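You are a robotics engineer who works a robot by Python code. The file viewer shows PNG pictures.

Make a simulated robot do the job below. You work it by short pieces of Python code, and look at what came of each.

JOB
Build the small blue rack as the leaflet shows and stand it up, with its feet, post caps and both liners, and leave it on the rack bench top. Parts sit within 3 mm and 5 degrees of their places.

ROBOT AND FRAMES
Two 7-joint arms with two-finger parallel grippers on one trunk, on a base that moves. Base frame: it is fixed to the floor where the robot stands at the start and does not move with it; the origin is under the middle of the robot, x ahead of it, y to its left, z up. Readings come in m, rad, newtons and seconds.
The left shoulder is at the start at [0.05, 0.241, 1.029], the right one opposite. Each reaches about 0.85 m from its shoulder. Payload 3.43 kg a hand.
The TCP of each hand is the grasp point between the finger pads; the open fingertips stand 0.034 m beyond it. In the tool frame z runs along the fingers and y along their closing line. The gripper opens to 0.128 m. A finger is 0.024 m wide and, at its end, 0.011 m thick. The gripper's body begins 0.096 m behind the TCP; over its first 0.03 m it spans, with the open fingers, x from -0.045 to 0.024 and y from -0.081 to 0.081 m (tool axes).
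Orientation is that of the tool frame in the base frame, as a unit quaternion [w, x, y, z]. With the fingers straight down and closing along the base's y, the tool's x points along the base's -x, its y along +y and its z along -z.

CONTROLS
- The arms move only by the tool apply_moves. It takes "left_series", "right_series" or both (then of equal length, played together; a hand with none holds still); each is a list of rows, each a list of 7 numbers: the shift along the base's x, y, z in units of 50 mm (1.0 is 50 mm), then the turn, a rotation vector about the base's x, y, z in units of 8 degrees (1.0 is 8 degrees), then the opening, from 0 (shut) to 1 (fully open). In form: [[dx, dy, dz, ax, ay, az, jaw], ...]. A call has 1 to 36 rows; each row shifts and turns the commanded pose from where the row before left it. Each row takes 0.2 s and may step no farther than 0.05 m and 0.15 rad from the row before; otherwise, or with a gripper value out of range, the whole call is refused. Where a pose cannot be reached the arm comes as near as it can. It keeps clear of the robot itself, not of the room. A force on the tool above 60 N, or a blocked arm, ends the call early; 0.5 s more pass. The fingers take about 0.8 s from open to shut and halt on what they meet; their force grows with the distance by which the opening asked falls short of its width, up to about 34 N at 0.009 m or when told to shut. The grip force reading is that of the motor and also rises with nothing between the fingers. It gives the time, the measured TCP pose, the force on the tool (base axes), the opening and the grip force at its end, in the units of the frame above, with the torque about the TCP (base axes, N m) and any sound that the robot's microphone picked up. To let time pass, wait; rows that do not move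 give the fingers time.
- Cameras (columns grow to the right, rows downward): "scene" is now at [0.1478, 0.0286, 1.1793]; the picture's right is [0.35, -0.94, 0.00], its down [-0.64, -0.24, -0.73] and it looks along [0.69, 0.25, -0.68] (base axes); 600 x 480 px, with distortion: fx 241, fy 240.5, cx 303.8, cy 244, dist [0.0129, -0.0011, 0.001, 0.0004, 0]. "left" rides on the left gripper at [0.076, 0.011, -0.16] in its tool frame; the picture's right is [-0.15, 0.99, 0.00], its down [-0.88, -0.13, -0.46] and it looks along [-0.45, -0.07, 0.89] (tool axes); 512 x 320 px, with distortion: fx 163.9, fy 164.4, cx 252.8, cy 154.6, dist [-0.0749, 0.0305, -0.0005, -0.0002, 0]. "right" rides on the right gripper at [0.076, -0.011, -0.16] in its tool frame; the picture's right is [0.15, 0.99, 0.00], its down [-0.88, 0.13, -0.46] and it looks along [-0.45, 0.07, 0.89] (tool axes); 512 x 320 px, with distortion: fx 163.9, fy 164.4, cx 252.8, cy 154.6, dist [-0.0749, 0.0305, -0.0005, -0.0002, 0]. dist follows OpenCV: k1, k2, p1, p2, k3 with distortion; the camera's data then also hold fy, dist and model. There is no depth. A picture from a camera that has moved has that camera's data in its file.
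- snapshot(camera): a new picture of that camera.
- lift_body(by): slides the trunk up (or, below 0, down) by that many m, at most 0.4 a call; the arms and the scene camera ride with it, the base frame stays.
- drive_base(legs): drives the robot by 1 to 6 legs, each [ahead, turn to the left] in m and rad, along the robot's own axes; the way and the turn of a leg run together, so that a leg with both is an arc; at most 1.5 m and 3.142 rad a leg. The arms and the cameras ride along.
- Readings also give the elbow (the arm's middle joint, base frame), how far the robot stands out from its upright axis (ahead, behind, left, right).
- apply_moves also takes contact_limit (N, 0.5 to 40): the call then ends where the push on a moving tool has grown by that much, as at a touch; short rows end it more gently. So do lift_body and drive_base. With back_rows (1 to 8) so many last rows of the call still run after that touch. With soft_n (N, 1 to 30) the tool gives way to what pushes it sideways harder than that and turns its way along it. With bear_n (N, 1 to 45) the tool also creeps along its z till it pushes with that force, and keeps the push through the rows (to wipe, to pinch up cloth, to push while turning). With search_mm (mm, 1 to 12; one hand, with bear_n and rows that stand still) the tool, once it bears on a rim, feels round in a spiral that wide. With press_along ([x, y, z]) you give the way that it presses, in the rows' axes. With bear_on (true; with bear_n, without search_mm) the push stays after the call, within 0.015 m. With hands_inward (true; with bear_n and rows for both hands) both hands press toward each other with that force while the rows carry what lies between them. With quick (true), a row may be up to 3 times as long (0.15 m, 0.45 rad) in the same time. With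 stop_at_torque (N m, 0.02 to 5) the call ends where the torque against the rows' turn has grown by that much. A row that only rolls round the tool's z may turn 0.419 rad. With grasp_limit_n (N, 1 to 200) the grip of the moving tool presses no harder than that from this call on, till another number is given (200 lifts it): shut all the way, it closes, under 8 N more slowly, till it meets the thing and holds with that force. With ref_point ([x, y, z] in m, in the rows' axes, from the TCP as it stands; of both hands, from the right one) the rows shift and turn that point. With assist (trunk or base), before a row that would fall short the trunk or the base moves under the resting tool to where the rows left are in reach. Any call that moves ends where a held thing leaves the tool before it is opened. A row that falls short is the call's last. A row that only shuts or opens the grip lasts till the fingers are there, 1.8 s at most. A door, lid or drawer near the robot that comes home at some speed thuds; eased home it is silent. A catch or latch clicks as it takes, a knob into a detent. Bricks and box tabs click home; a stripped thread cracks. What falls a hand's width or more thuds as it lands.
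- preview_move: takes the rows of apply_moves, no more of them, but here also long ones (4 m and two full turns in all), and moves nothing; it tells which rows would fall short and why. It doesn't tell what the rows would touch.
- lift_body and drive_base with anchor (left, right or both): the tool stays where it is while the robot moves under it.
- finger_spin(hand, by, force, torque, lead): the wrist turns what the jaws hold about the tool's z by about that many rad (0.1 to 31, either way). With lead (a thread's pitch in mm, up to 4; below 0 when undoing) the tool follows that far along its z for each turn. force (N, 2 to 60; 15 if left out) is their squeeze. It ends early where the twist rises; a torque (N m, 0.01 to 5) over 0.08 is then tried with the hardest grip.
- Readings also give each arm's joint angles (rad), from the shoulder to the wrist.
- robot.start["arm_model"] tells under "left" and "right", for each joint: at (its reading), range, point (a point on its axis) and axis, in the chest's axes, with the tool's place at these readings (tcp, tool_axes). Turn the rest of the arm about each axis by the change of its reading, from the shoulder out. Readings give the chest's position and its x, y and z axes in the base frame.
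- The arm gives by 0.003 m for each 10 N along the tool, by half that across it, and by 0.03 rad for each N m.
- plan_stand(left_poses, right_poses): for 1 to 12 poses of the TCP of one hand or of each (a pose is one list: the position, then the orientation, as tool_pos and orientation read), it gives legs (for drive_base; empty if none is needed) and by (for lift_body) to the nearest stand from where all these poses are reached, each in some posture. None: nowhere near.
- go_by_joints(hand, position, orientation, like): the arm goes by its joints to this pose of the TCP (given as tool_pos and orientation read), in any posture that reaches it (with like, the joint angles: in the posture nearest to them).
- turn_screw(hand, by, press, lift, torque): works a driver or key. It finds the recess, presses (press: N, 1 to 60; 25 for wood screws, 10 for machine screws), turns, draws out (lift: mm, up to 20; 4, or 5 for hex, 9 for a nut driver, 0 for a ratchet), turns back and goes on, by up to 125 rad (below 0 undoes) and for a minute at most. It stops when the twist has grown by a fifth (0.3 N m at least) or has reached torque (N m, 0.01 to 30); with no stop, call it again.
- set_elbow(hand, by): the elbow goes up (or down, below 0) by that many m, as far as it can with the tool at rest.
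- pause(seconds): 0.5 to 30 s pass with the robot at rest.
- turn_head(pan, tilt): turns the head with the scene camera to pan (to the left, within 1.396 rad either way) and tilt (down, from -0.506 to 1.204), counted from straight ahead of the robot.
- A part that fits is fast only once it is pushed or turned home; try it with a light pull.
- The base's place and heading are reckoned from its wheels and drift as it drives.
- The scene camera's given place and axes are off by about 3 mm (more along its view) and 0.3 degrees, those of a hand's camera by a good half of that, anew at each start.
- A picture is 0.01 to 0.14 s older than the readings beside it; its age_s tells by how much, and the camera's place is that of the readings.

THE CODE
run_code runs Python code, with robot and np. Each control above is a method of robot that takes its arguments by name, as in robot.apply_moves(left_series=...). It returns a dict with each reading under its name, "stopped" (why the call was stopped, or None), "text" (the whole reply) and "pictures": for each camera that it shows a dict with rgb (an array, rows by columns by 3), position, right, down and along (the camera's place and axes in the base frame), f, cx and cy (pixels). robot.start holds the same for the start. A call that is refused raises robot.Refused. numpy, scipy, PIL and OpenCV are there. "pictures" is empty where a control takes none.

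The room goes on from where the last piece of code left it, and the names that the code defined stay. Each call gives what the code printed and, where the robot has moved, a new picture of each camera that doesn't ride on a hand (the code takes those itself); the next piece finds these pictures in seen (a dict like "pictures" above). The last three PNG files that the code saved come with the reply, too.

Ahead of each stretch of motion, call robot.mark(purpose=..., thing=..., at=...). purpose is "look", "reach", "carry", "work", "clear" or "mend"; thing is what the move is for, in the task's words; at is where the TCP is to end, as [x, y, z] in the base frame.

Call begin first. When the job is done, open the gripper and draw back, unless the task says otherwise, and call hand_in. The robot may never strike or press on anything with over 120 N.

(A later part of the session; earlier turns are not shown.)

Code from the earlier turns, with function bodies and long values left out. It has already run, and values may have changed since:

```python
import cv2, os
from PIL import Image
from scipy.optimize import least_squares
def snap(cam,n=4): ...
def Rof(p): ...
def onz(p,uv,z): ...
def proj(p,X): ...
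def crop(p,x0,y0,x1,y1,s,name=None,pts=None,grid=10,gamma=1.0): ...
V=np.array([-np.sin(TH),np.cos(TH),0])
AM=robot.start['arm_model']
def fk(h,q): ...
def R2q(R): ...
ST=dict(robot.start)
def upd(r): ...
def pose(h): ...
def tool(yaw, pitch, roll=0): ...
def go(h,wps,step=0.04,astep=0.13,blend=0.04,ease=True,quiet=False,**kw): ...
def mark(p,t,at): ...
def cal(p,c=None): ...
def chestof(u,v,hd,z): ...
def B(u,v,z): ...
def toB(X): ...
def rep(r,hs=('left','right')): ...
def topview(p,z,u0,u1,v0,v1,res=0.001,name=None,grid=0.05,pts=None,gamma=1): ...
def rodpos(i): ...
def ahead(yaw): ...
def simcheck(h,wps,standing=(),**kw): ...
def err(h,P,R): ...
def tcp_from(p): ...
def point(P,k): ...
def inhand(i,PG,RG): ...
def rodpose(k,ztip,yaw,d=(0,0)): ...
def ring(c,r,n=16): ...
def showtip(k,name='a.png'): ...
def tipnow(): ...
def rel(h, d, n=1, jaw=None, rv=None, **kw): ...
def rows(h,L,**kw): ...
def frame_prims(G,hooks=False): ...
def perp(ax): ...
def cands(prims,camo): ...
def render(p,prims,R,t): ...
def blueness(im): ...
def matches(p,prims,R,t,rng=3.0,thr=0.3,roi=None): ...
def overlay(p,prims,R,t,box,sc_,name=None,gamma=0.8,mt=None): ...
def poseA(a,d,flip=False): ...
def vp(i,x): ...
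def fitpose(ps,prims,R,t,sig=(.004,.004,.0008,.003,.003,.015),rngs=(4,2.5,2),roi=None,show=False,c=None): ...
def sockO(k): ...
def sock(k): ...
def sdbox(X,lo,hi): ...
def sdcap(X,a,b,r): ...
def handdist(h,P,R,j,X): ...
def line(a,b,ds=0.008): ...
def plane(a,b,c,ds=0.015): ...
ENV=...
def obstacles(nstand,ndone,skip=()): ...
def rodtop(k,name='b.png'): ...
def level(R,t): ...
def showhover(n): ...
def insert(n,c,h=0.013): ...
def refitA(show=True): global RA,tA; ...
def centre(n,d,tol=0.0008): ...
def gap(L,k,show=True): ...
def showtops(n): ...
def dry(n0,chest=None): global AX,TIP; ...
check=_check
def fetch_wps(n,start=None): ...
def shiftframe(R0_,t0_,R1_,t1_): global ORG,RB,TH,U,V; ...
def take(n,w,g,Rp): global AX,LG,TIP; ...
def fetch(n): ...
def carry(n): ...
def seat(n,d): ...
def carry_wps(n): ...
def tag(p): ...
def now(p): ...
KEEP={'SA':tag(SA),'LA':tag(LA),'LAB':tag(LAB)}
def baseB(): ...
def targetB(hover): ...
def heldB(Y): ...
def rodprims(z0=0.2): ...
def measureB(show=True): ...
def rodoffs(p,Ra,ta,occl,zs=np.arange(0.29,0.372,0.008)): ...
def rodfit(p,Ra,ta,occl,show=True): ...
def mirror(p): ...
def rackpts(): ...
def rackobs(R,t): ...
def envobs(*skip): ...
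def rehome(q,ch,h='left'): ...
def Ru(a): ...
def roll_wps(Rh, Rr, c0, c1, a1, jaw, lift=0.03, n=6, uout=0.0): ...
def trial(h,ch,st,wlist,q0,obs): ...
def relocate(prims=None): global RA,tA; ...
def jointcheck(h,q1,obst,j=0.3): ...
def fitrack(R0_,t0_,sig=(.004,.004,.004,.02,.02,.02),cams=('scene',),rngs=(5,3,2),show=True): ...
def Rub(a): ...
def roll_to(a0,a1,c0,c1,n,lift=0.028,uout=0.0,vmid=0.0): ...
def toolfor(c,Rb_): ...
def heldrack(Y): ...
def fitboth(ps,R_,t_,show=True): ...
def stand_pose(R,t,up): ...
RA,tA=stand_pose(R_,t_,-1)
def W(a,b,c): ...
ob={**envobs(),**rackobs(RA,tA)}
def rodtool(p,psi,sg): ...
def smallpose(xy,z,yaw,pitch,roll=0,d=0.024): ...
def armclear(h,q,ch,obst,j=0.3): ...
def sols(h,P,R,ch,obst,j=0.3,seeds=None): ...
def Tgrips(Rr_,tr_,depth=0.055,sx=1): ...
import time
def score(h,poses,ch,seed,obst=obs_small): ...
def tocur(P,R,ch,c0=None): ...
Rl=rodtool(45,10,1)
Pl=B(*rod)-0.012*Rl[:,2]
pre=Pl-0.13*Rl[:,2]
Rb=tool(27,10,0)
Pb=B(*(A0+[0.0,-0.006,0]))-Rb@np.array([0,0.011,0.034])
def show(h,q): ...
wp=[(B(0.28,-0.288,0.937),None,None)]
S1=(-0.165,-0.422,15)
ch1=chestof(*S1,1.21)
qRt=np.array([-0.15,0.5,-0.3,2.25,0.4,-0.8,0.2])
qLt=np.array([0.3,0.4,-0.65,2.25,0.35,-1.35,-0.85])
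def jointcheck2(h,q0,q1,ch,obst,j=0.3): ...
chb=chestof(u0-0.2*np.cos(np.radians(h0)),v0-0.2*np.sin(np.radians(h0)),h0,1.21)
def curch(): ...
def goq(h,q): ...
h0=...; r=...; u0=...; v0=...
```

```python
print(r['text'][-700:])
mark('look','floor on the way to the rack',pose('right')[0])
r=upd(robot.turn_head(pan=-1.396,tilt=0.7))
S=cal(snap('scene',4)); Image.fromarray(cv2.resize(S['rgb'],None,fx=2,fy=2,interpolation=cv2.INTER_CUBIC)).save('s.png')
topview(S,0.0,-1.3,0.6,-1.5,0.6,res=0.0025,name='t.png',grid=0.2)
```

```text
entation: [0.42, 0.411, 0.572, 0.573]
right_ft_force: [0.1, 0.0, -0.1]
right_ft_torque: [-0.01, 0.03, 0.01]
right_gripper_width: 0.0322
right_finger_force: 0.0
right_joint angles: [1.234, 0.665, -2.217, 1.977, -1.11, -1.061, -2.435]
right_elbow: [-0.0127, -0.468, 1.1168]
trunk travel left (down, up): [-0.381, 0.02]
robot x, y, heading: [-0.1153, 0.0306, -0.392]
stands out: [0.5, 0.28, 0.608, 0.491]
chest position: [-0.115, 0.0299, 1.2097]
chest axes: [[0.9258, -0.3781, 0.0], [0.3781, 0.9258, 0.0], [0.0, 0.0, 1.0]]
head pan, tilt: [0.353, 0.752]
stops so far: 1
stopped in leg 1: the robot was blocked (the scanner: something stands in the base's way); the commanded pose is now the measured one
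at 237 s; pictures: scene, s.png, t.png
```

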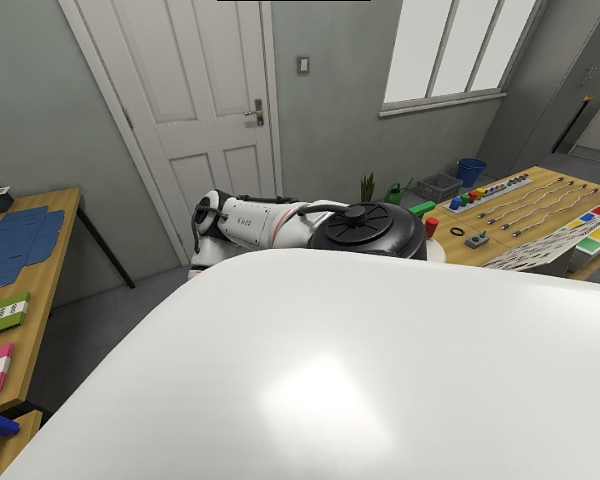

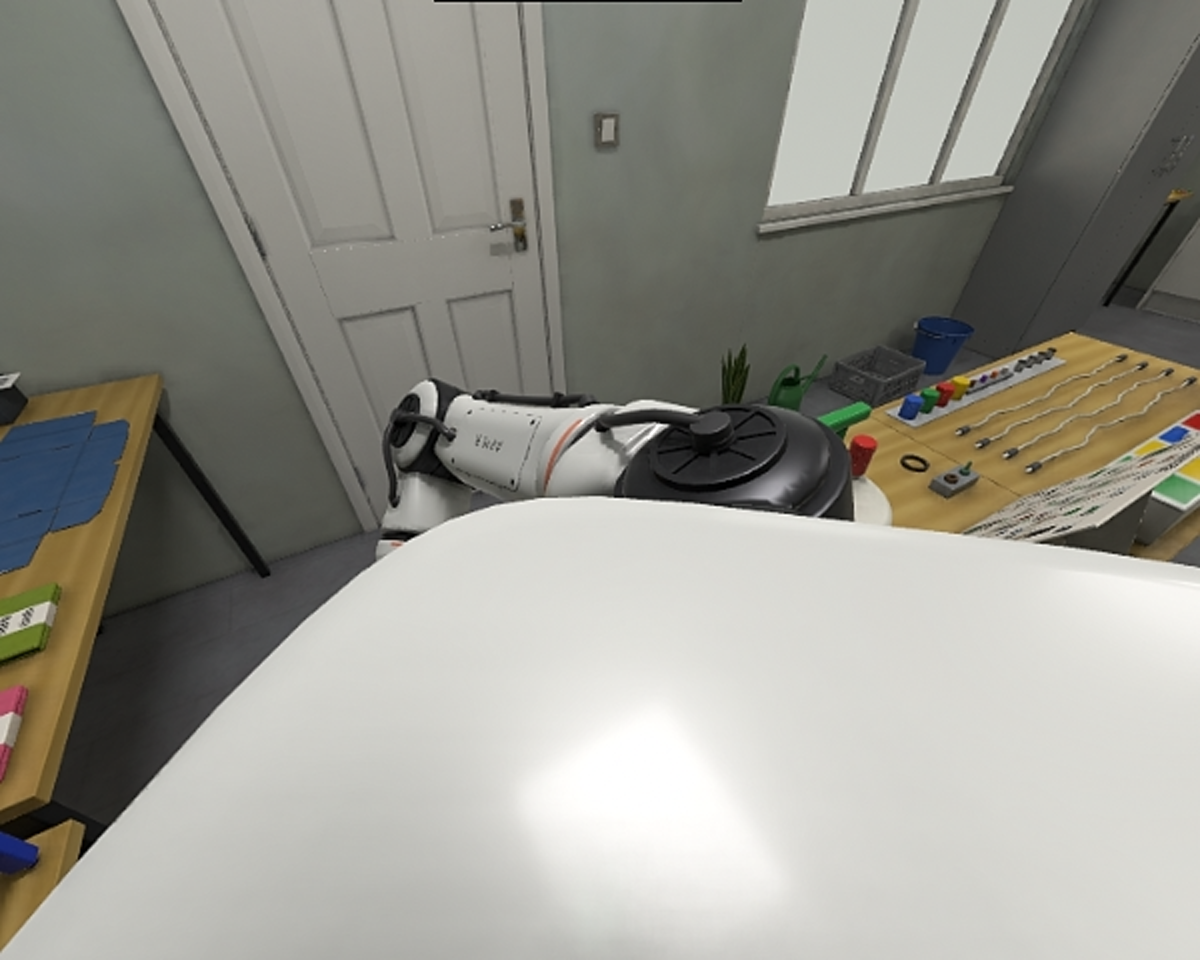

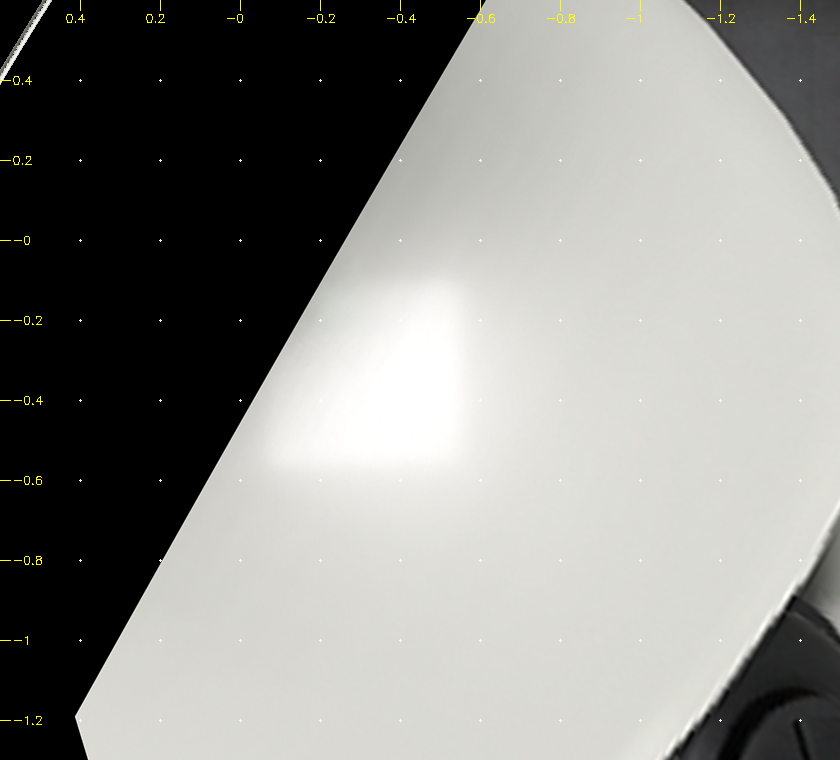

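```python
KEEP['rear1']=tag(S)
topview(S,0.75,-1.6,0.6,-1.8,0.6,res=0.0025,name='t.png',grid=0.2)
crop(S,380,130,600,310,5,'c.png',grid=20)
print(toB(S['position']))
for z in(0.7,0.75,0.85):
    print(z,np.round(toB(onz(S,[[536,166],[422,215],[600,186],[445,262],[430,233]],z))[:,:2],2).tolist())
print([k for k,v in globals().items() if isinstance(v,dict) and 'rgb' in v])
```

```text
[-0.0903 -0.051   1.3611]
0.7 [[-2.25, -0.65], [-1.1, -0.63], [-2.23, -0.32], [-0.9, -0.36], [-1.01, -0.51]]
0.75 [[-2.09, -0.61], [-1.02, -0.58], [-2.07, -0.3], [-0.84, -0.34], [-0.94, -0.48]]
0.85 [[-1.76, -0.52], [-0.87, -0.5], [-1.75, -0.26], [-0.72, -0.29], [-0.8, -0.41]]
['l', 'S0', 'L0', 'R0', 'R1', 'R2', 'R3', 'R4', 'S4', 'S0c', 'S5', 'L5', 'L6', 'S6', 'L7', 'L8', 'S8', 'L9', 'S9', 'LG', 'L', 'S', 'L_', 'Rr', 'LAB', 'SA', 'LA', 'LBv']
at 237 s; pictures: t.png, c.png
```

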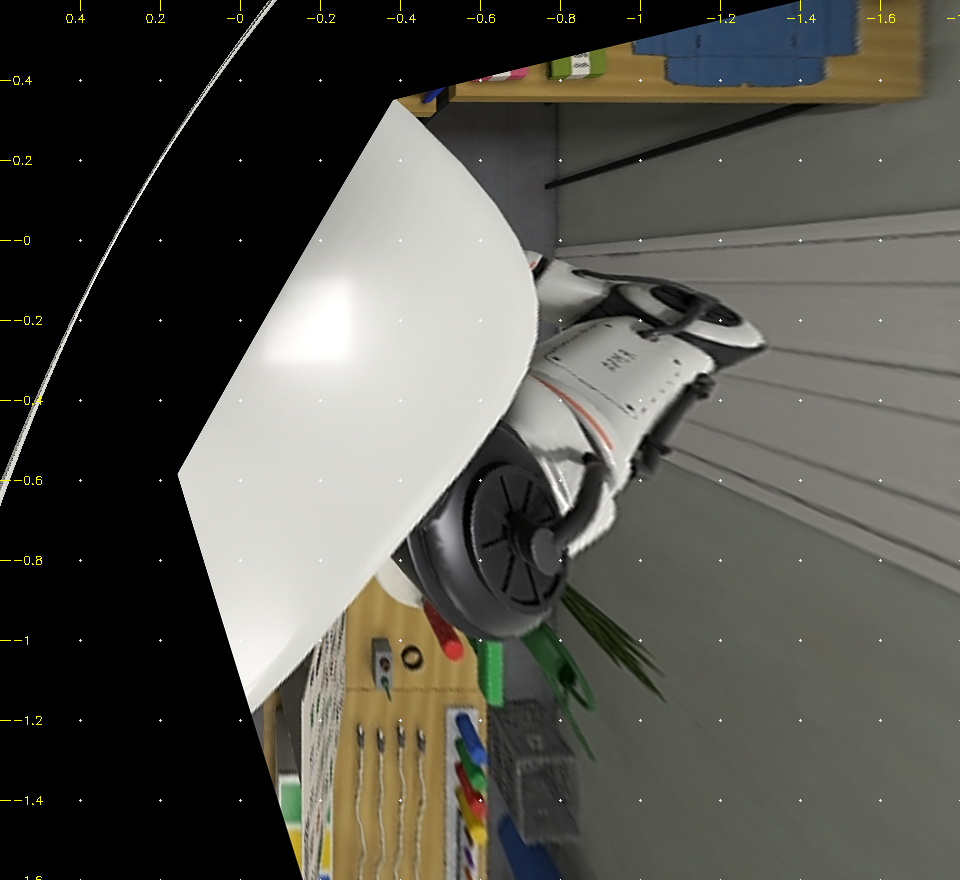

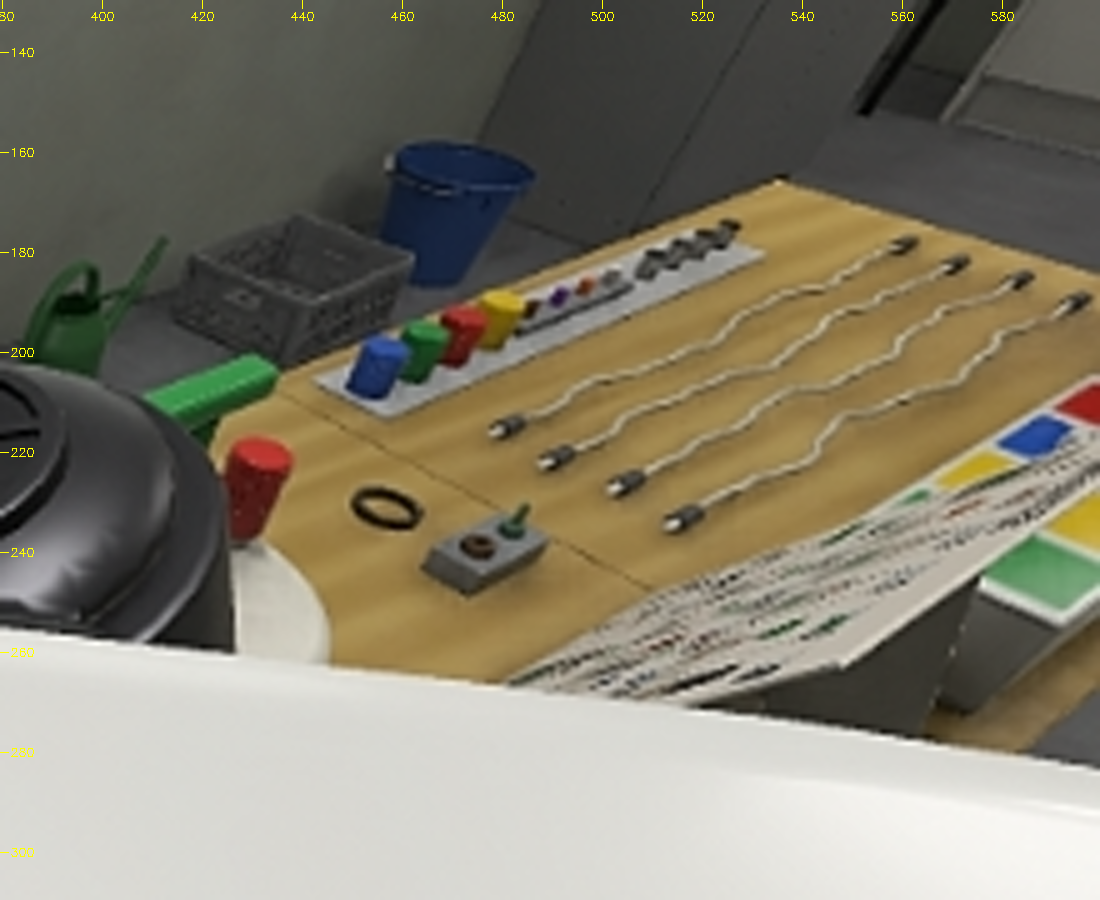

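```python
allp={k:v for k,v in globals().items() if isinstance(v,dict) and 'rgb' in v}
for k,v in robot.start['pictures'].items(): allp['start_'+k]=dict(v,cam=k)
for k,v in KEEP.items():
    for i,x in enumerate(v if isinstance(v,(list,tuple)) else [v]):
        if isinstance(x,dict) and 'rgb' in x: allp['K%s%d'%(k,i)]=x
X=np.array([B(-0.45,-0.3,0.75),B(-0.45,-0.06,0.0),B(-0.45,-0.6,0.0),B(-0.4,0.3,0.3),B(0,0,0.2)])
for k,p in allp.items():
    try:
        c=(X-p['position'])@Rof(p); ang=np.degrees(np.arctan2(np.hypot(c[:,0],c[:,1]),c[:,2]))
        if ang.min()<60: print(k,p.get('cam'),np.round(toB(p['position']),2),np.round(ang))
    except Exception as e: print(k,e)
```

```text
l None [0.37 0.05 1.32] [77. 57. 55. 66. 44.]
S0 scene [ 0.15 -0.02  1.18] [101.  74.  76.  79.  56.]
L0 left [0.37 0.05 1.32] [77. 57. 55. 66. 44.]
R0 right [ 0.22 -0.22  1.34] [75. 54. 54. 63. 41.]
R1 right [ 0.38 -0.25  0.98] [101.  67.  69.  76.  53.]
R2 right [ 0.38 -0.26  0.9 ] [107.  70.  72.  80.  56.]
R3 right [ 0.61 -0.22  0.92] [54. 24. 25. 41. 22.]
R4 right [ 0.58 -0.22  1.04] [53. 32. 22. 50. 31.]
S4 scene [ 0.15 -0.02  1.18] [101.  74.  76.  79.  56.]
S0c scene [ 0.15 -0.02  1.18] [101.  74.  76.  79.  56.]
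L5 left [ 0.46 -0.22  1.43] [75. 58. 53. 69. 49.]
S scene [-0.09 -0.05  1.36] [22. 43. 24. 60. 54.]
SA scene [ 0.24 -0.21  1.36] [95. 73. 75. 76. 58.]
start_scene scene [ 0.15 -0.02  1.18] [101.  74.  76.  79.  56.]
start_right right [ 0.22 -0.22  1.34] [75. 54. 54. 63. 41.]
start_left left [0.37 0.05 1.32] [77. 57. 55. 66. 44.]
KSA0 scene [ 0.24 -0.21  1.36] [95. 73. 75. 76. 58.]
KSF0 scene [ 0.22 -0.07  1.36] [95. 73. 74. 77. 57.]
KSF20 scene [ 0.22 -0.07  1.35] [95. 73. 74. 78. 58.]
Kpop0 scene [ 0.07 -0.04  1.36] [82. 67. 63. 75. 51.]
Krear10 scene [-0.09 -0.05  1.36] [22. 43. 24. 60. 54.]
at 237 s; pictures: none, as the robot has not moved
```

```python
for k,n in(('R4','a.png'),('R3','b.png'),('start_right','c.png')):
    p=allp[k]; crop(p,0,0,512,320,2.4,n,grid=50,gamma=0.7,pts=proj(p,X))
```

```text
at 237 s; pictures: a.png, b.png, c.png
```

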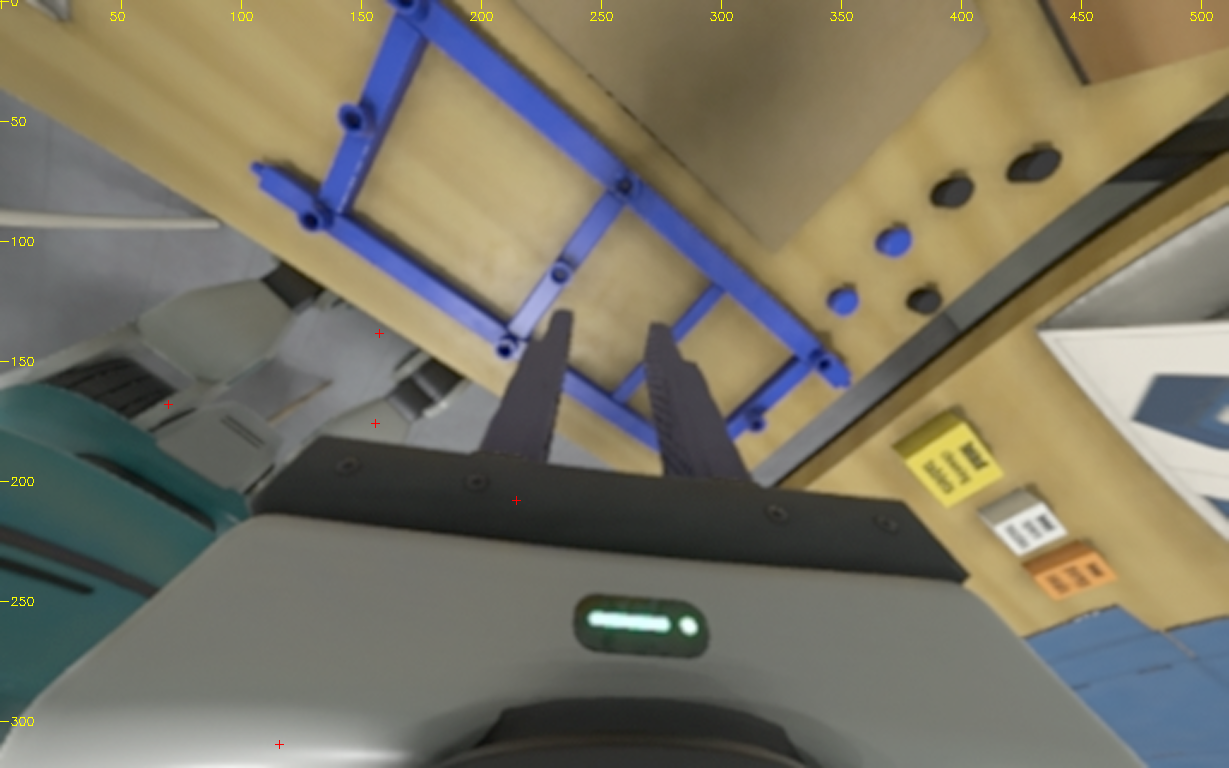

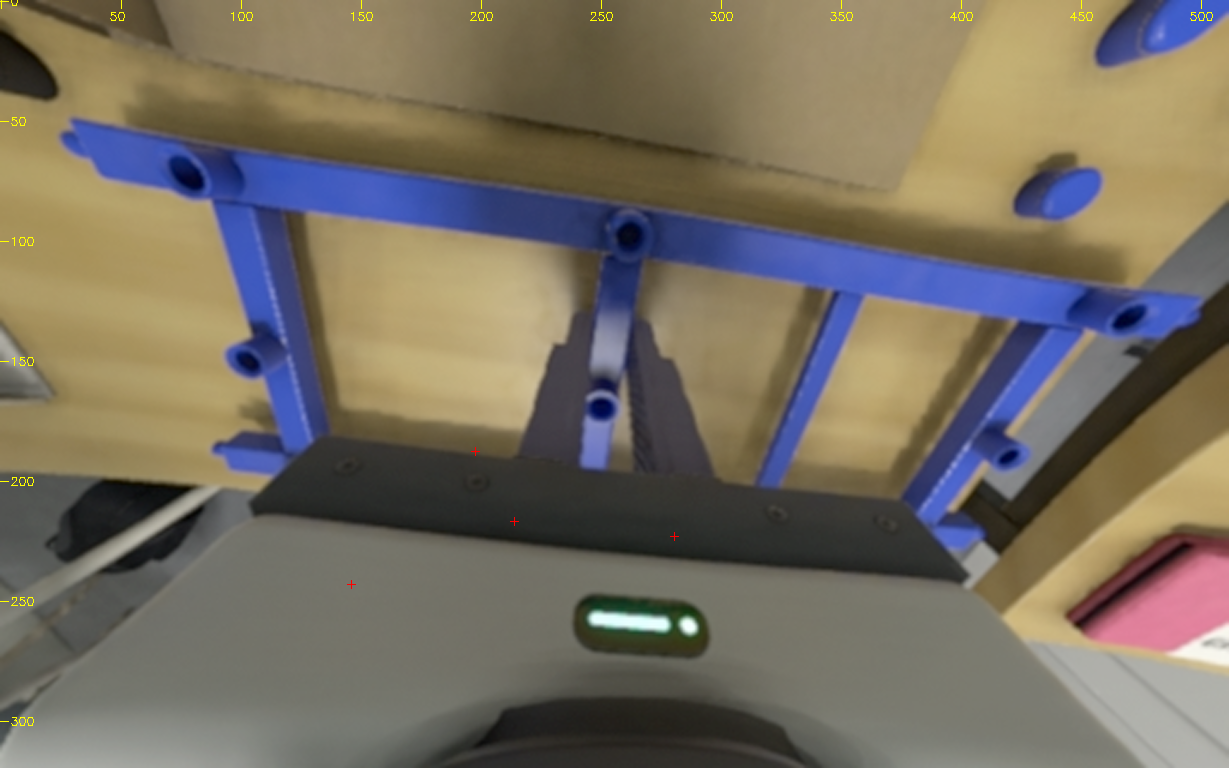

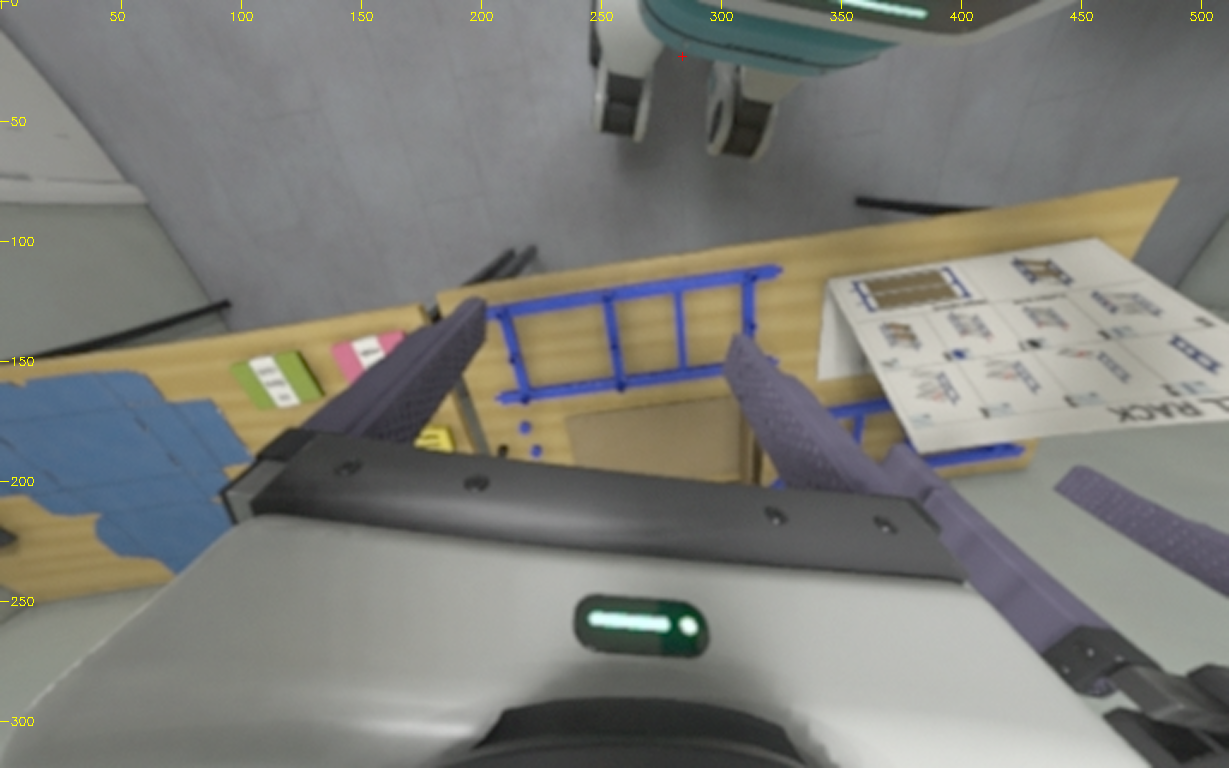

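```python
Rk=tool(0,100,90); Pk=B(0.05,-0.38,0.98)
wp=[(Pk,Rk,0.2)]
check('right',wp,ob)
mark('look','aisle behind the robot',Pk); r=go('right',wp)
Rr=cal(snap('right',4)); KEEP['rear2']=tag(Rr); crop(Rr,0,0,512,320,2.4,'r.png',grid=50,gamma=0.8)
topview(Rr,0.75,-1.2,0.6,-1.0,0.3,res=0.002,name='t.png',grid=0.1)
topview(Rr,0.0,-1.2,0.6,-1.0,0.5,res=0.002,name='t0.png',grid=0.1)
```

```text
rows 16 err 0.2109 q [ 2.14  0.26 -2.51  2.49  1.07 -1.02 -2.9 ] dq 0.23 {}
right B [ 0.1611 -0.306   0.9536] F [0.8 0.7 0.1] T [0.   0.01 0.04] w 0.03 g 0.0 elb [-0.2  -0.45  1.3 ] q [ 2.06  0.82 -2.57  2.35  0.12 -0.56 -3.  ]
t 238.7 chest z 1.2102 ['right hand out of reach, approached as far as the arm can: row 7 (row 7: joint 3, 7 at its end (1 is at the shoulder); short by 0.003 m and 0.017 rad)', 'stops so far: 1']
at 239 s; pictures: scene, r.png, t.png, t0.png
```

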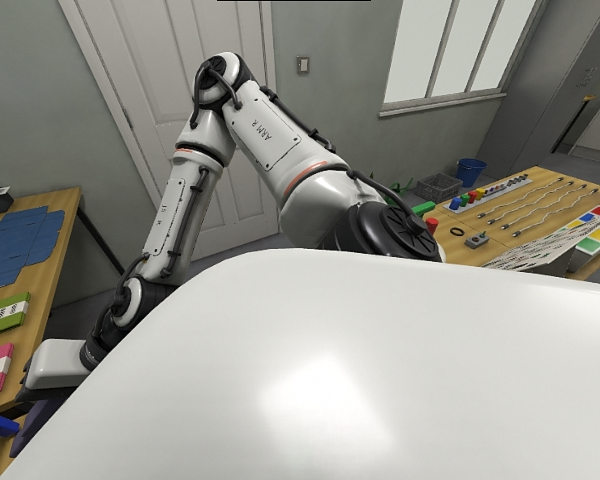

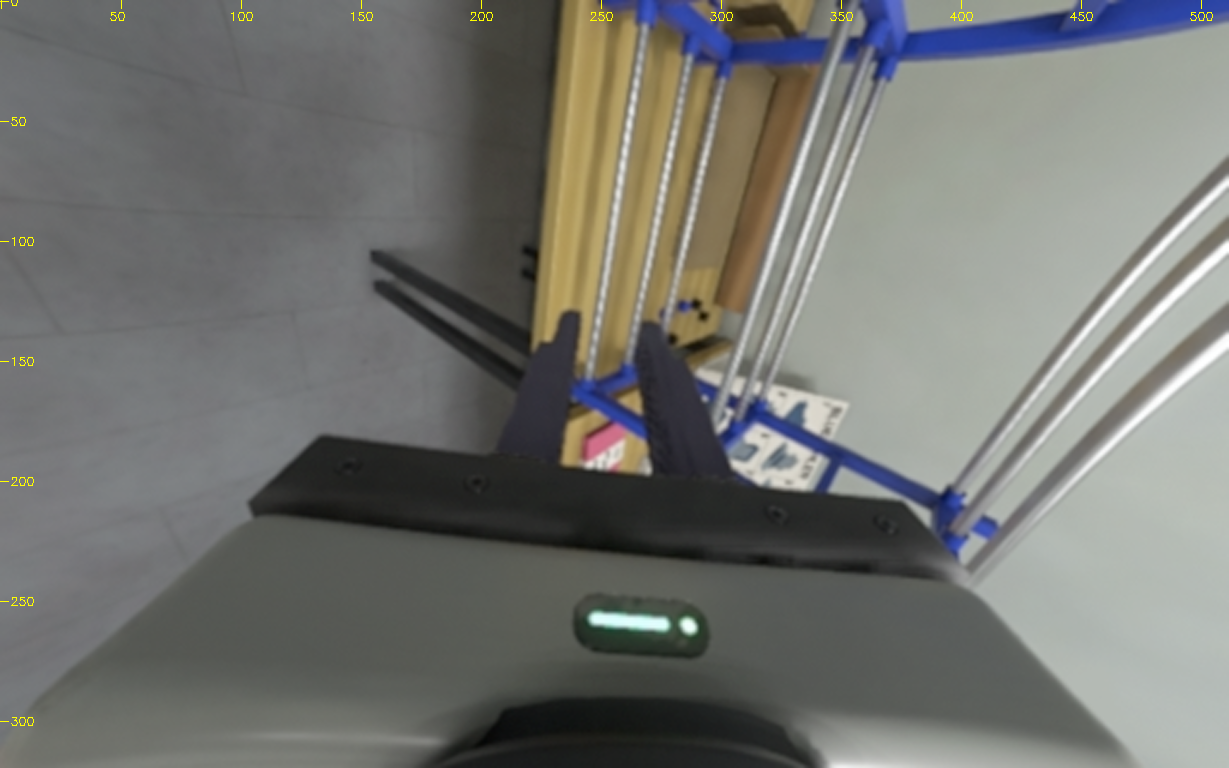

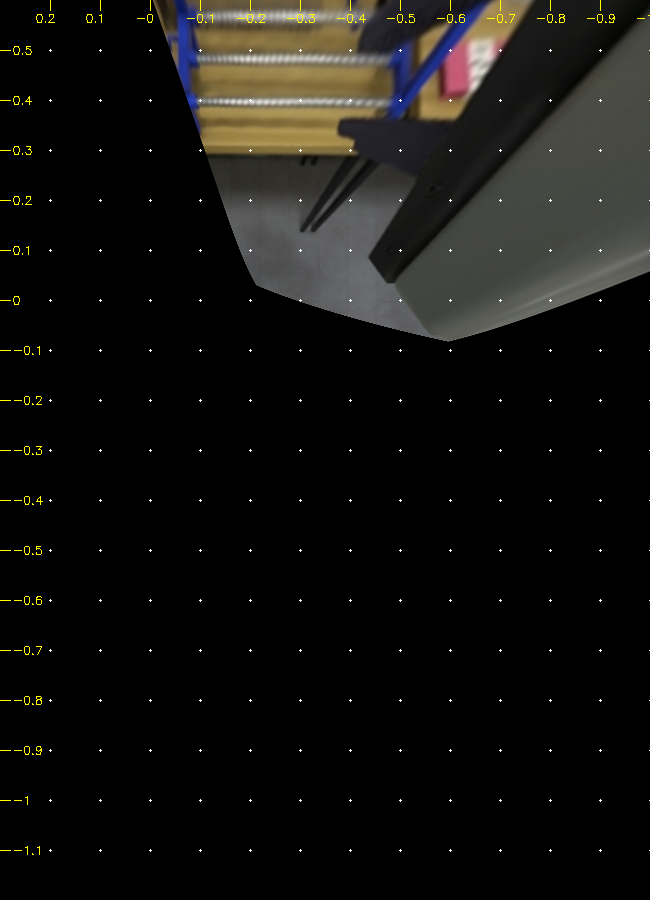

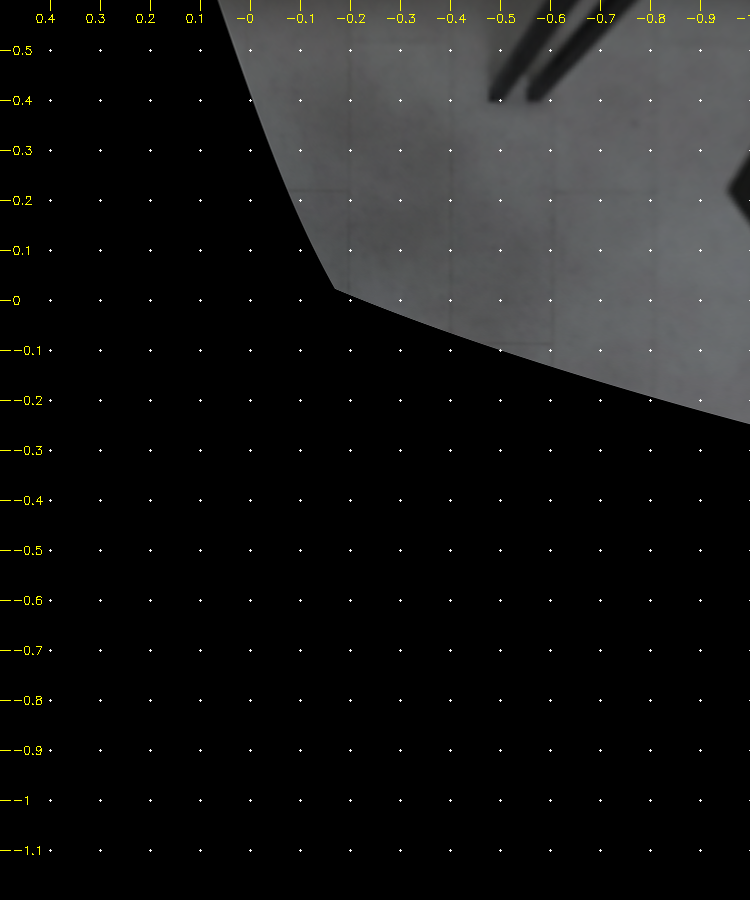

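```python
qc=np.array(ST['right_joint angles']); ch=curch(); tg=B(-0.5,-0.3,0.65)
def camdir(h,q):
    p,r,pts=fk(h,q); P=ch[1]@p+ch[0]; R=ch[1]@r; C=P+R@np.array([0.076,-0.011,-0.16]); d=R.T@(tg-C); return d/np.linalg.norm(d),toB(C),toB(P),toB(pts@ch[1].T+ch[0])
def f(q):
    d,C,P,pb=camdir('right',q)
    return np.r_[10*max(0,0.72-d[2]),10*max(0,-0.3-d[0]),10*max(0,d[0]-0.1),0.3*(q-qRt)*[1,1,1,1,.5,.5,.3],0.1*(q-qc),10*max(0,1.0-C[2]),10*max(0,-0.28-P[0])]
rg=np.array(AM['right']['range'])
for s_ in (qRt,(qRt+qc)/2,qRt+[0,0,0,0,-1.5,0,0],qRt+[0,0,0,0,1.5,1.5,0],qRt+[0,0,0,0,0,1.8,-1]):
    s=least_squares(f,np.clip(s_,rg[:,0]+.1,rg[:,1]-.1),bounds=(rg[:,0]+.05,rg[:,1]-.05)); d,C,P,pb=camdir('right',s.x)
    print(round(s.cost,3),np.round(s.x,2).tolist(),np.round(d,2),np.round(C,2),np.round(P,2),np.round(pb[3],2))
```

```text
0.106 [0.02, 0.93, -0.44, 2.32, 0.68, -1.96, -1.15] [-0.11  0.69  0.72] [-0.08 -0.41  1.  ] [-0.1  -0.37  0.83] [-0.36 -0.35  1.02]
0.106 [0.02, 0.93, -0.44, 2.32, 0.68, -1.96, -1.15] [-0.11  0.69  0.72] [-0.08 -0.41  1.  ] [-0.1  -0.37  0.83] [-0.36 -0.35  1.02]
0.106 [0.02, 0.93, -0.44, 2.32, 0.68, -1.96, -1.15] [-0.11  0.69  0.72] [-0.08 -0.41  1.  ] [-0.1  -0.37  0.83] [-0.36 -0.35  1.02]
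0.294 [-0.78, -0.35, -0.38, 2.45, 1.18, 1.96, -2.95] [0.1  0.51 0.85] [-0.16 -0.1   1.  ] [-0.27 -0.24  0.98] [-0.29  0.06  0.99]
0.213 [0.61, 0.09, -0.41, 2.46, 0.2, 1.94, -1.86] [ 0.1  -0.69  0.72] [-0.07 -0.3   1.22] [-0.22 -0.2   1.21] [-0.08 -0.29  0.97]
at 239 s; pictures: none, as the robot has not moved
```

```python
qn=np.array([1.0,0.7,-1.2,2.0,1.2,-1.2,-0.3])
def f(q):
    d,C,P,pb=camdir('right',q)
    return np.r_[10*max(0,0.8-d[2]),10*max(0,-0.3-d[0]),10*max(0,d[0]-0.1),0.3*(q-qn)*[1,1,1,1,.5,.5,.3],0.05*(q-qc),10*max(0,1.12-C[2]),10*max(0,-0.2-P[0]),10*max(0,1.13-pb[3][2])]
s=least_squares(f,qn,bounds=(rg[:,0]+.1,rg[:,1]-.1)); d,C,P,pb=camdir('right',s.x); qLook=s.x
print(round(s.cost,3),np.round(s.x,2).tolist(),np.round(d,2),np.round(C,2),np.round(P,2),np.round(pb[3],2))
jointcheck('right',qLook,ob)
for s_ in np.linspace(0,1,6): print(np.round(camdir('right',qc+(qLook-qc)*s_)[3][[3,5]],2).tolist())
```

```text
0.026 [1.25, 0.83, -1.24, 2.05, 1.6, -1.91, -0.73] [0.1  0.59 0.8 ] [ 0.05 -0.41  1.12] [ 0.03 -0.32  0.97] [-0.19 -0.45  1.15]
[[0.16, -0.31, 0.95], [0.18, -0.34, 0.96], [0.17, -0.37, 0.95], [0.14, -0.37, 0.94], [0.09, -0.35, 0.94], [0.03, -0.32, 0.97]] {}
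[[-0.2, -0.45, 1.3], [-0.02, -0.31, 1.11]]
[[-0.19, -0.46, 1.27], [0.02, -0.3, 1.12]]
[[-0.18, -0.46, 1.24], [0.04, -0.29, 1.14]]
[[-0.18, -0.46, 1.21], [0.07, -0.3, 1.16]]
[[-0.18, -0.46, 1.18], [0.08, -0.31, 1.18]]
[[-0.19, -0.45, 1.15], [0.08, -0.34, 1.2]]
at 239 s; pictures: none, as the robot has not moved
```

```python
mark('look','aisle behind the robot',rehome(qLook,curch(),'right')[0]); goq('right',qLook)
Rr=cal(snap('right',4)); KEEP['rear2']=tag(Rr); crop(Rr,0,0,512,320,2.4,'r.png',grid=50,gamma=0.8)
topview(Rr,0.75,-1.2,0.6,-1.0,0.5,res=0.002,name='t.png',grid=0.1)
topview(Rr,0.0,-1.2,0.6,-1.0,0.5,res=0.002,name='t0.png',grid=0.1)
```

```text
right B [ 0.0306 -0.3186  0.967 ] F [-1.3  0.4 -0.1] T [-0.03 -0.01  0.04] w 0.03 g 0.1 elb [-0.19 -0.45  1.15] q [ 1.26  0.83 -1.25  2.05  1.61 -1.89 -0.73]
t 241.7 chest z 1.2107 ['stops so far: 1']
at 242 s; pictures: scene, r.png, t.png, t0.png
```

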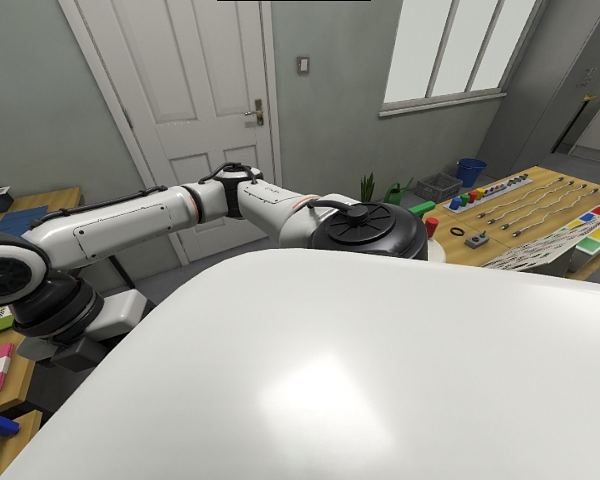

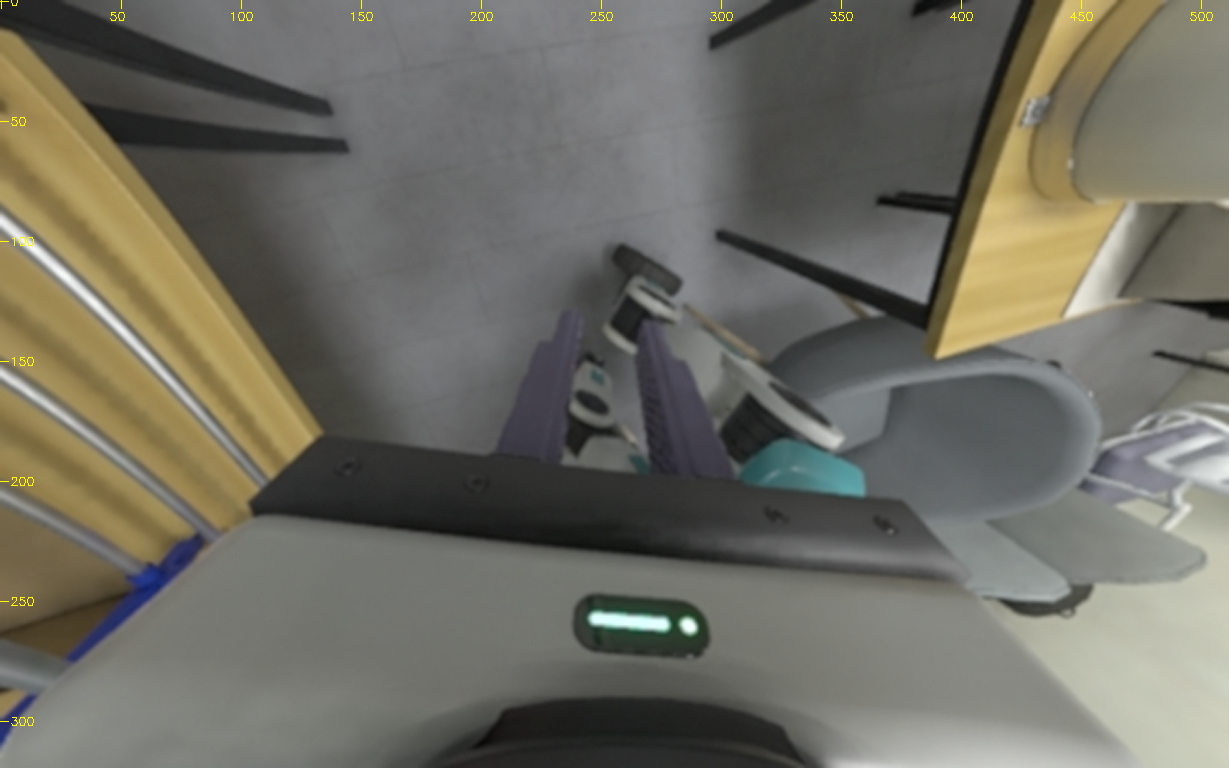

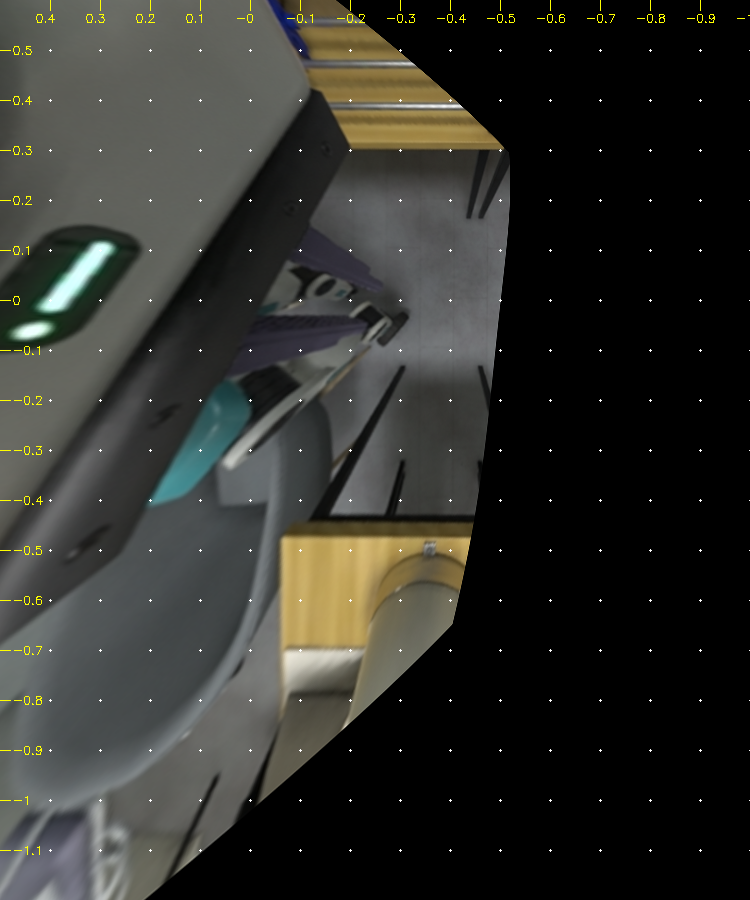

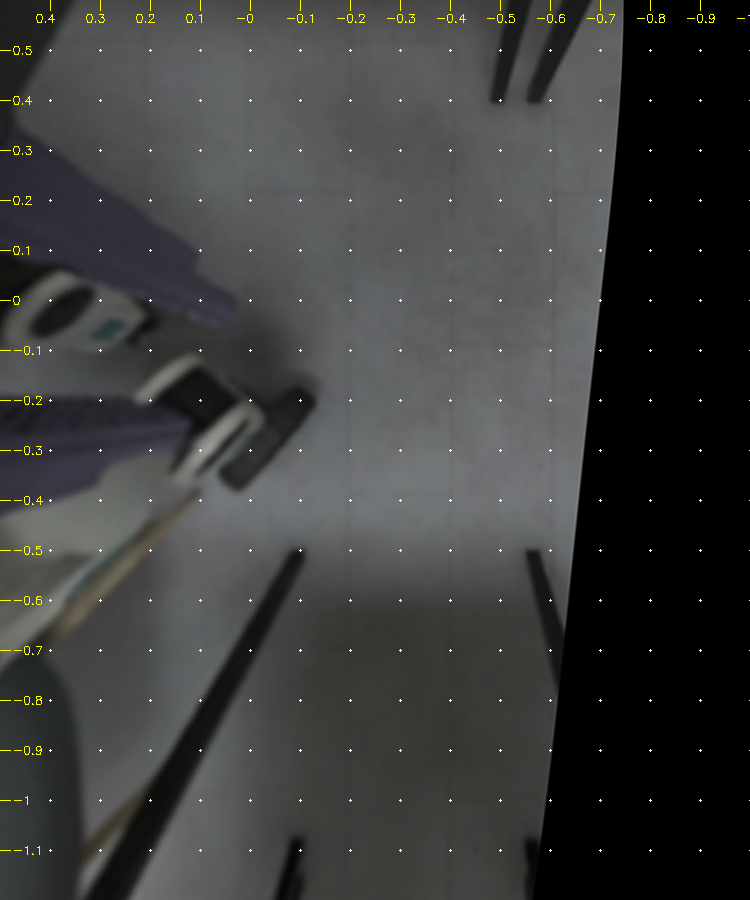

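```python
def boxpts(lo,hi,d=0.03):
    g=[np.linspace(a,b,max(2,int((b-a)/d)+1)) for a,b in zip(lo,hi)]; X=np.array(np.meshgrid(*g,indexing='ij')).reshape(3,-1).T
    return X[((X==lo)|(X==hi)).any(1)]
ENV['rear']=np.vstack([boxpts([-0.8,-0.62,0.72],[-0.465,-0.05,0.76]),boxpts([-0.75,-0.48,0.76],[-0.53,-0.25,1.02]),boxpts([-0.8,-0.05,0.4],[-0.42,0.45,0.88],0.05)])
ob={**envobs(),**rackobs(RA,tA)}
def extents(h,q):
    p,r,pts=fk(h,q); sp=[(pts[3],.06),(pts[5],.065),(p+0.034*r[:,2],.02),(p+r@[0.08,0,-0.17],.035),(p+r@[0,.07,-.115],.03),(p+r@[0,-.07,-.115],.03)]
    sg=1 if h=='left' else -1
    return max(sg*x[1]+a for x,a in sp),max(np.hypot(x[0],x[1])+a for x,a in sp),min(x[2]-a for x,a in sp),min(sg*x[1]-a for x,a in sp),min(x[0]-a for x,a in sp[1:])
rng_=np.random.default_rng(0); q0=np.array(ST['left_joint angles']); ch=curch(); res=[]
obL={k:ob[k] for k in('leaflet','rackframes','rackrods')}
t0=time.time()
while time.time()-t0<25:
    q=np.array([rng_.uniform(-0.7,0.6),rng_.uniform(0.1,0.45),rng_.uniform(-1.0,0.3),rng_.uniform(1.8,2.4),rng_.uniform(-0.3,1.3),rng_.uniform(-1.9,-0.8),rng_.uniform(-1.2,0.3)])
    e=extents('left',q)
    if e[0]>0.42 or e[1]>0.46 or e[2]<-0.5 or e[3]<0.0 or e[4]<0.17: continue
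    c=min(armclear('left',q0+(q-q0)*s_,ch,obL) for s_ in np.linspace(0.2,1,9)); res.append((c,np.round(q,2).tolist(),np.round(e,2).tolist()))
res.sort(reverse=True); print(len(res))
for x in res[:8]: print(x)
```

```text
713
((17, 'rackframes', 'body'), [-0.19, 0.38, -0.24, 2.31, 0.33, -1.87, -0.12], [0.41, 0.46, -0.47, 0.13, 0.18])
((13, 'rackframes', 'body'), [-0.11, 0.38, -0.29, 2.25, 0.98, -1.69, 0.29], [0.41, 0.43, -0.41, 0.04, 0.17])
((6, 'rackframes', 'body'), [-0.21, 0.39, -0.08, 2.35, 0.82, -1.72, -0.31], [0.42, 0.45, -0.42, 0.12, 0.19])
((5, 'rackframes', 'body'), [-0.04, 0.32, -0.07, 2.34, 1.03, -1.89, 0.0], [0.4, 0.46, -0.36, 0.08, 0.2])
((5, 'rackframes', 'body'), [-0.07, 0.35, -0.59, 2.33, 0.13, -1.89, -0.12], [0.4, 0.41, -0.45, 0.07, 0.17])
((5, 'rackframes', 'body'), [-0.13, 0.36, -0.26, 2.34, 0.97, -1.79, -0.18], [0.41, 0.42, -0.4, 0.04, 0.18])
((4, 'rackframes', 'body'), [-0.21, 0.33, -0.13, 2.2, 1.21, -1.57, 0.12], [0.4, 0.45, -0.38, 0.02, 0.17])
((3, 'rackframes', 'body'), [0.36, 0.41, -0.75, 2.2, 1.24, -1.89, 0.14], [0.41, 0.45, -0.37, 0.0, 0.18])
at 242 s; pictures: none, as the robot has not moved
```

```python
qLt=np.array([0.1,0.36,-0.45,2.32,0.5,-1.75,-0.55]); print(np.round(extents('left',qLt),2)); show('left',qLt)
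obL={k:ob[k] for k in('leaflet','rackframes','rackrods','bench','rear')}
for w in([(B(0.42,0.30,0.96),tool(5,55,0),None)],[(B(0.45,0.30,1.02),tool(5,50,0),None),(B(0.36,0.28,0.88),tool(0,58,10),None)],[(B(0.45,0.32,1.02),tool(5,50,0),None),(B(0.33,0.28,0.85),tool(-10,65,10),None)]):
    check('left',w,obL); qm=check.last[0]; jointcheck2('left',qm,qLt,ch,obL)
for qm in([0.6,1.4,-0.6,2.3,0.8,-1.8,0.4],[0.4,1.2,-0.4,2.35,0.7,-1.8,0.2]):
    qm=np.array(qm); jointcheck2('left',q0,qm,ch,obL); jointcheck2('left',qm,qLt,ch,obL); print(toB(rehome(qm,ch)[0]))
```

```text
[ 0.4   0.46 -0.39  0.07  0.23]
left [ 0.1   0.36 -0.45  2.32  0.5  -1.75 -0.55] tcp [ 0.36  0.11 -0.34] tip r 0.38 elb [ 0.1   0.34 -0.29] wr [ 0.29  0.18 -0.13] z [ 0.3  -0.32 -0.9 ] x [-0.21  0.9  -0.39]
rows 7 err 0.0180 q [ 1.95  2.35 -2.02  2.5   0.79 -1.34  1.01] dq 0.13 {}
left (-13, 'rackframes', 'fing')
rows 10 err 0.0372 q [ 1.81  2.39 -2.39  2.48  0.45 -1.03  0.94] dq 0.16 {}
left (0, 'rackframes', 'fing')
rows 11 err 0.0337 q [ 1.76  2.44 -2.42  2.46  0.58 -0.94  0.67] dq 0.17 {}
left (9, 'rackframes', 'fing')
left (51, 'leaflet', 'fing')
left (7, 'rackframes', 'body')
[0.5042 0.1642 1.0104]
left (57, 'leaflet', 'fing')
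left (8, 'rackframes', 'body')
[0.4778 0.1068 0.9872]
at 242 s; pictures: none, as the robot has not moved
```

```python
obL={k:ob[k] for k in('leaflet','rackframes')}
qLt=np.array([0.0,0.36,-0.42,2.34,0.5,-1.8,-0.45]); print(np.round(extents('left',qLt),2),armclear('left',qLt,ch,obL))
res=[]; t0=time.time()
while time.time()-t0<30:
    qm=np.array([rng_.uniform(-0.3,1.2),rng_.uniform(0.6,1.6),rng_.uniform(-1.3,0.2),rng_.uniform(2.2,2.45),rng_.uniform(0.3,1.2),rng_.uniform(-1.9,-1.5),rng_.uniform(-0.4,0.6)])
    c=min([armclear('left',q0+(qm-q0)*s_,ch,obL) for s_ in np.linspace(0.2,1,6)]+[armclear('left',qm+(qLt-qm)*s_,ch,obL) for s_ in np.linspace(0.2,0.9,5)])
    res.append((c[0],round(float(np.linalg.norm(qm-q0)+np.linalg.norm(qm-qLt)),2),np.round(qm,2).tolist(),np.round(toB(rehome(qm,ch)[0]),2).tolist(),np.round(extents('left',qm),2).tolist()))
res.sort(key=lambda x:-min(x[0],38)+20*x[1]); print(len(res),np.linalg.norm(q0-qLt))
for x in res[:6]: print(x)
```

```text
[ 0.4   0.44 -0.42  0.09  0.21] (70, 'rackframes', 'body')
1557 3.2693302066325454
(44, 3.35, [0.8, 0.87, -1.11, 2.43, 1.0, -1.77, 0.25], [0.25, 0.0, 0.9], [0.53, 0.57, -0.37, 0.12, 0.2])
(44, 3.35, [0.7, 0.88, -1.03, 2.37, 0.93, -1.81, 0.31], [0.28, 0.01, 0.88], [0.53, 0.57, -0.38, 0.13, 0.22])
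(55, 3.36, [0.54, 0.88, -0.94, 2.39, 0.85, -1.79, 0.27], [0.27, 0.02, 0.87], [0.53, 0.56, -0.4, 0.13, 0.21])
(51, 3.38, [0.52, 0.86, -1.15, 2.35, 0.71, -1.83, 0.12], [0.25, 0.06, 0.82], [0.52, 0.55, -0.45, 0.12, 0.17])
(46, 3.38, [0.14, 0.78, -0.72, 2.29, 0.61, -1.72, -0.12], [0.26, 0.04, 0.79], [0.51, 0.52, -0.47, 0.14, 0.19])
(44, 3.38, [0.38, 0.68, -1.07, 2.29, 0.79, -1.81, -0.15], [0.17, 0.03, 0.8], [0.48, 0.51, -0.47, 0.08, 0.14])
at 242 s; pictures: none, as the robot has not moved
```

```python
S=KEEP['rear1']; Rr=KEEP['rear2']
for z in (0.75,0.78):
    Pp=toB(onz(Rr,[[428,60],[436,30],[455,5],[437,80],[445,83]],z))[:,:2]; print(z,np.round(Pp,3).tolist())
for nm,uv in[('disc right',(445,258)),('disc far',(432,239)),('knob top',(431,221)),('knob foot',(428,237)),('green',(432,203))]:
    print(nm,[np.round(toB(onz(S,[uv],z))[0,:2],2).tolist() for z in(0.85,0.9,0.95,1.0,1.05)])
crop(Rr,380,0,512,160,7,'r.png',grid=20,gamma=0.9)
```

```text
0.75 [[-0.506, -0.327], [-0.492, -0.389], [-0.512, -0.426], [-0.567, -0.267], [-0.602, -0.252]]
0.78 [[-0.461, -0.334], [-0.448, -0.391], [-0.466, -0.424], [-0.517, -0.278], [-0.549, -0.264]]
disc right [[-0.73, -0.3], [-0.67, -0.28], [-0.61, -0.25], [-0.54, -0.23], [-0.48, -0.2]]
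disc far [[-0.78, -0.38], [-0.71, -0.35], [-0.64, -0.32], [-0.58, -0.28], [-0.51, -0.25]]
knob top [[-0.86, -0.45], [-0.79, -0.41], [-0.71, -0.37], [-0.64, -0.34], [-0.56, -0.3]]
knob foot [[-0.77, -0.4], [-0.71, -0.36], [-0.64, -0.33], [-0.57, -0.29], [-0.51, -0.26]]
green [[-0.98, -0.54], [-0.89, -0.49], [-0.8, -0.44], [-0.72, -0.39], [-0.63, -0.35]]
at 242 s; pictures: r.png
```

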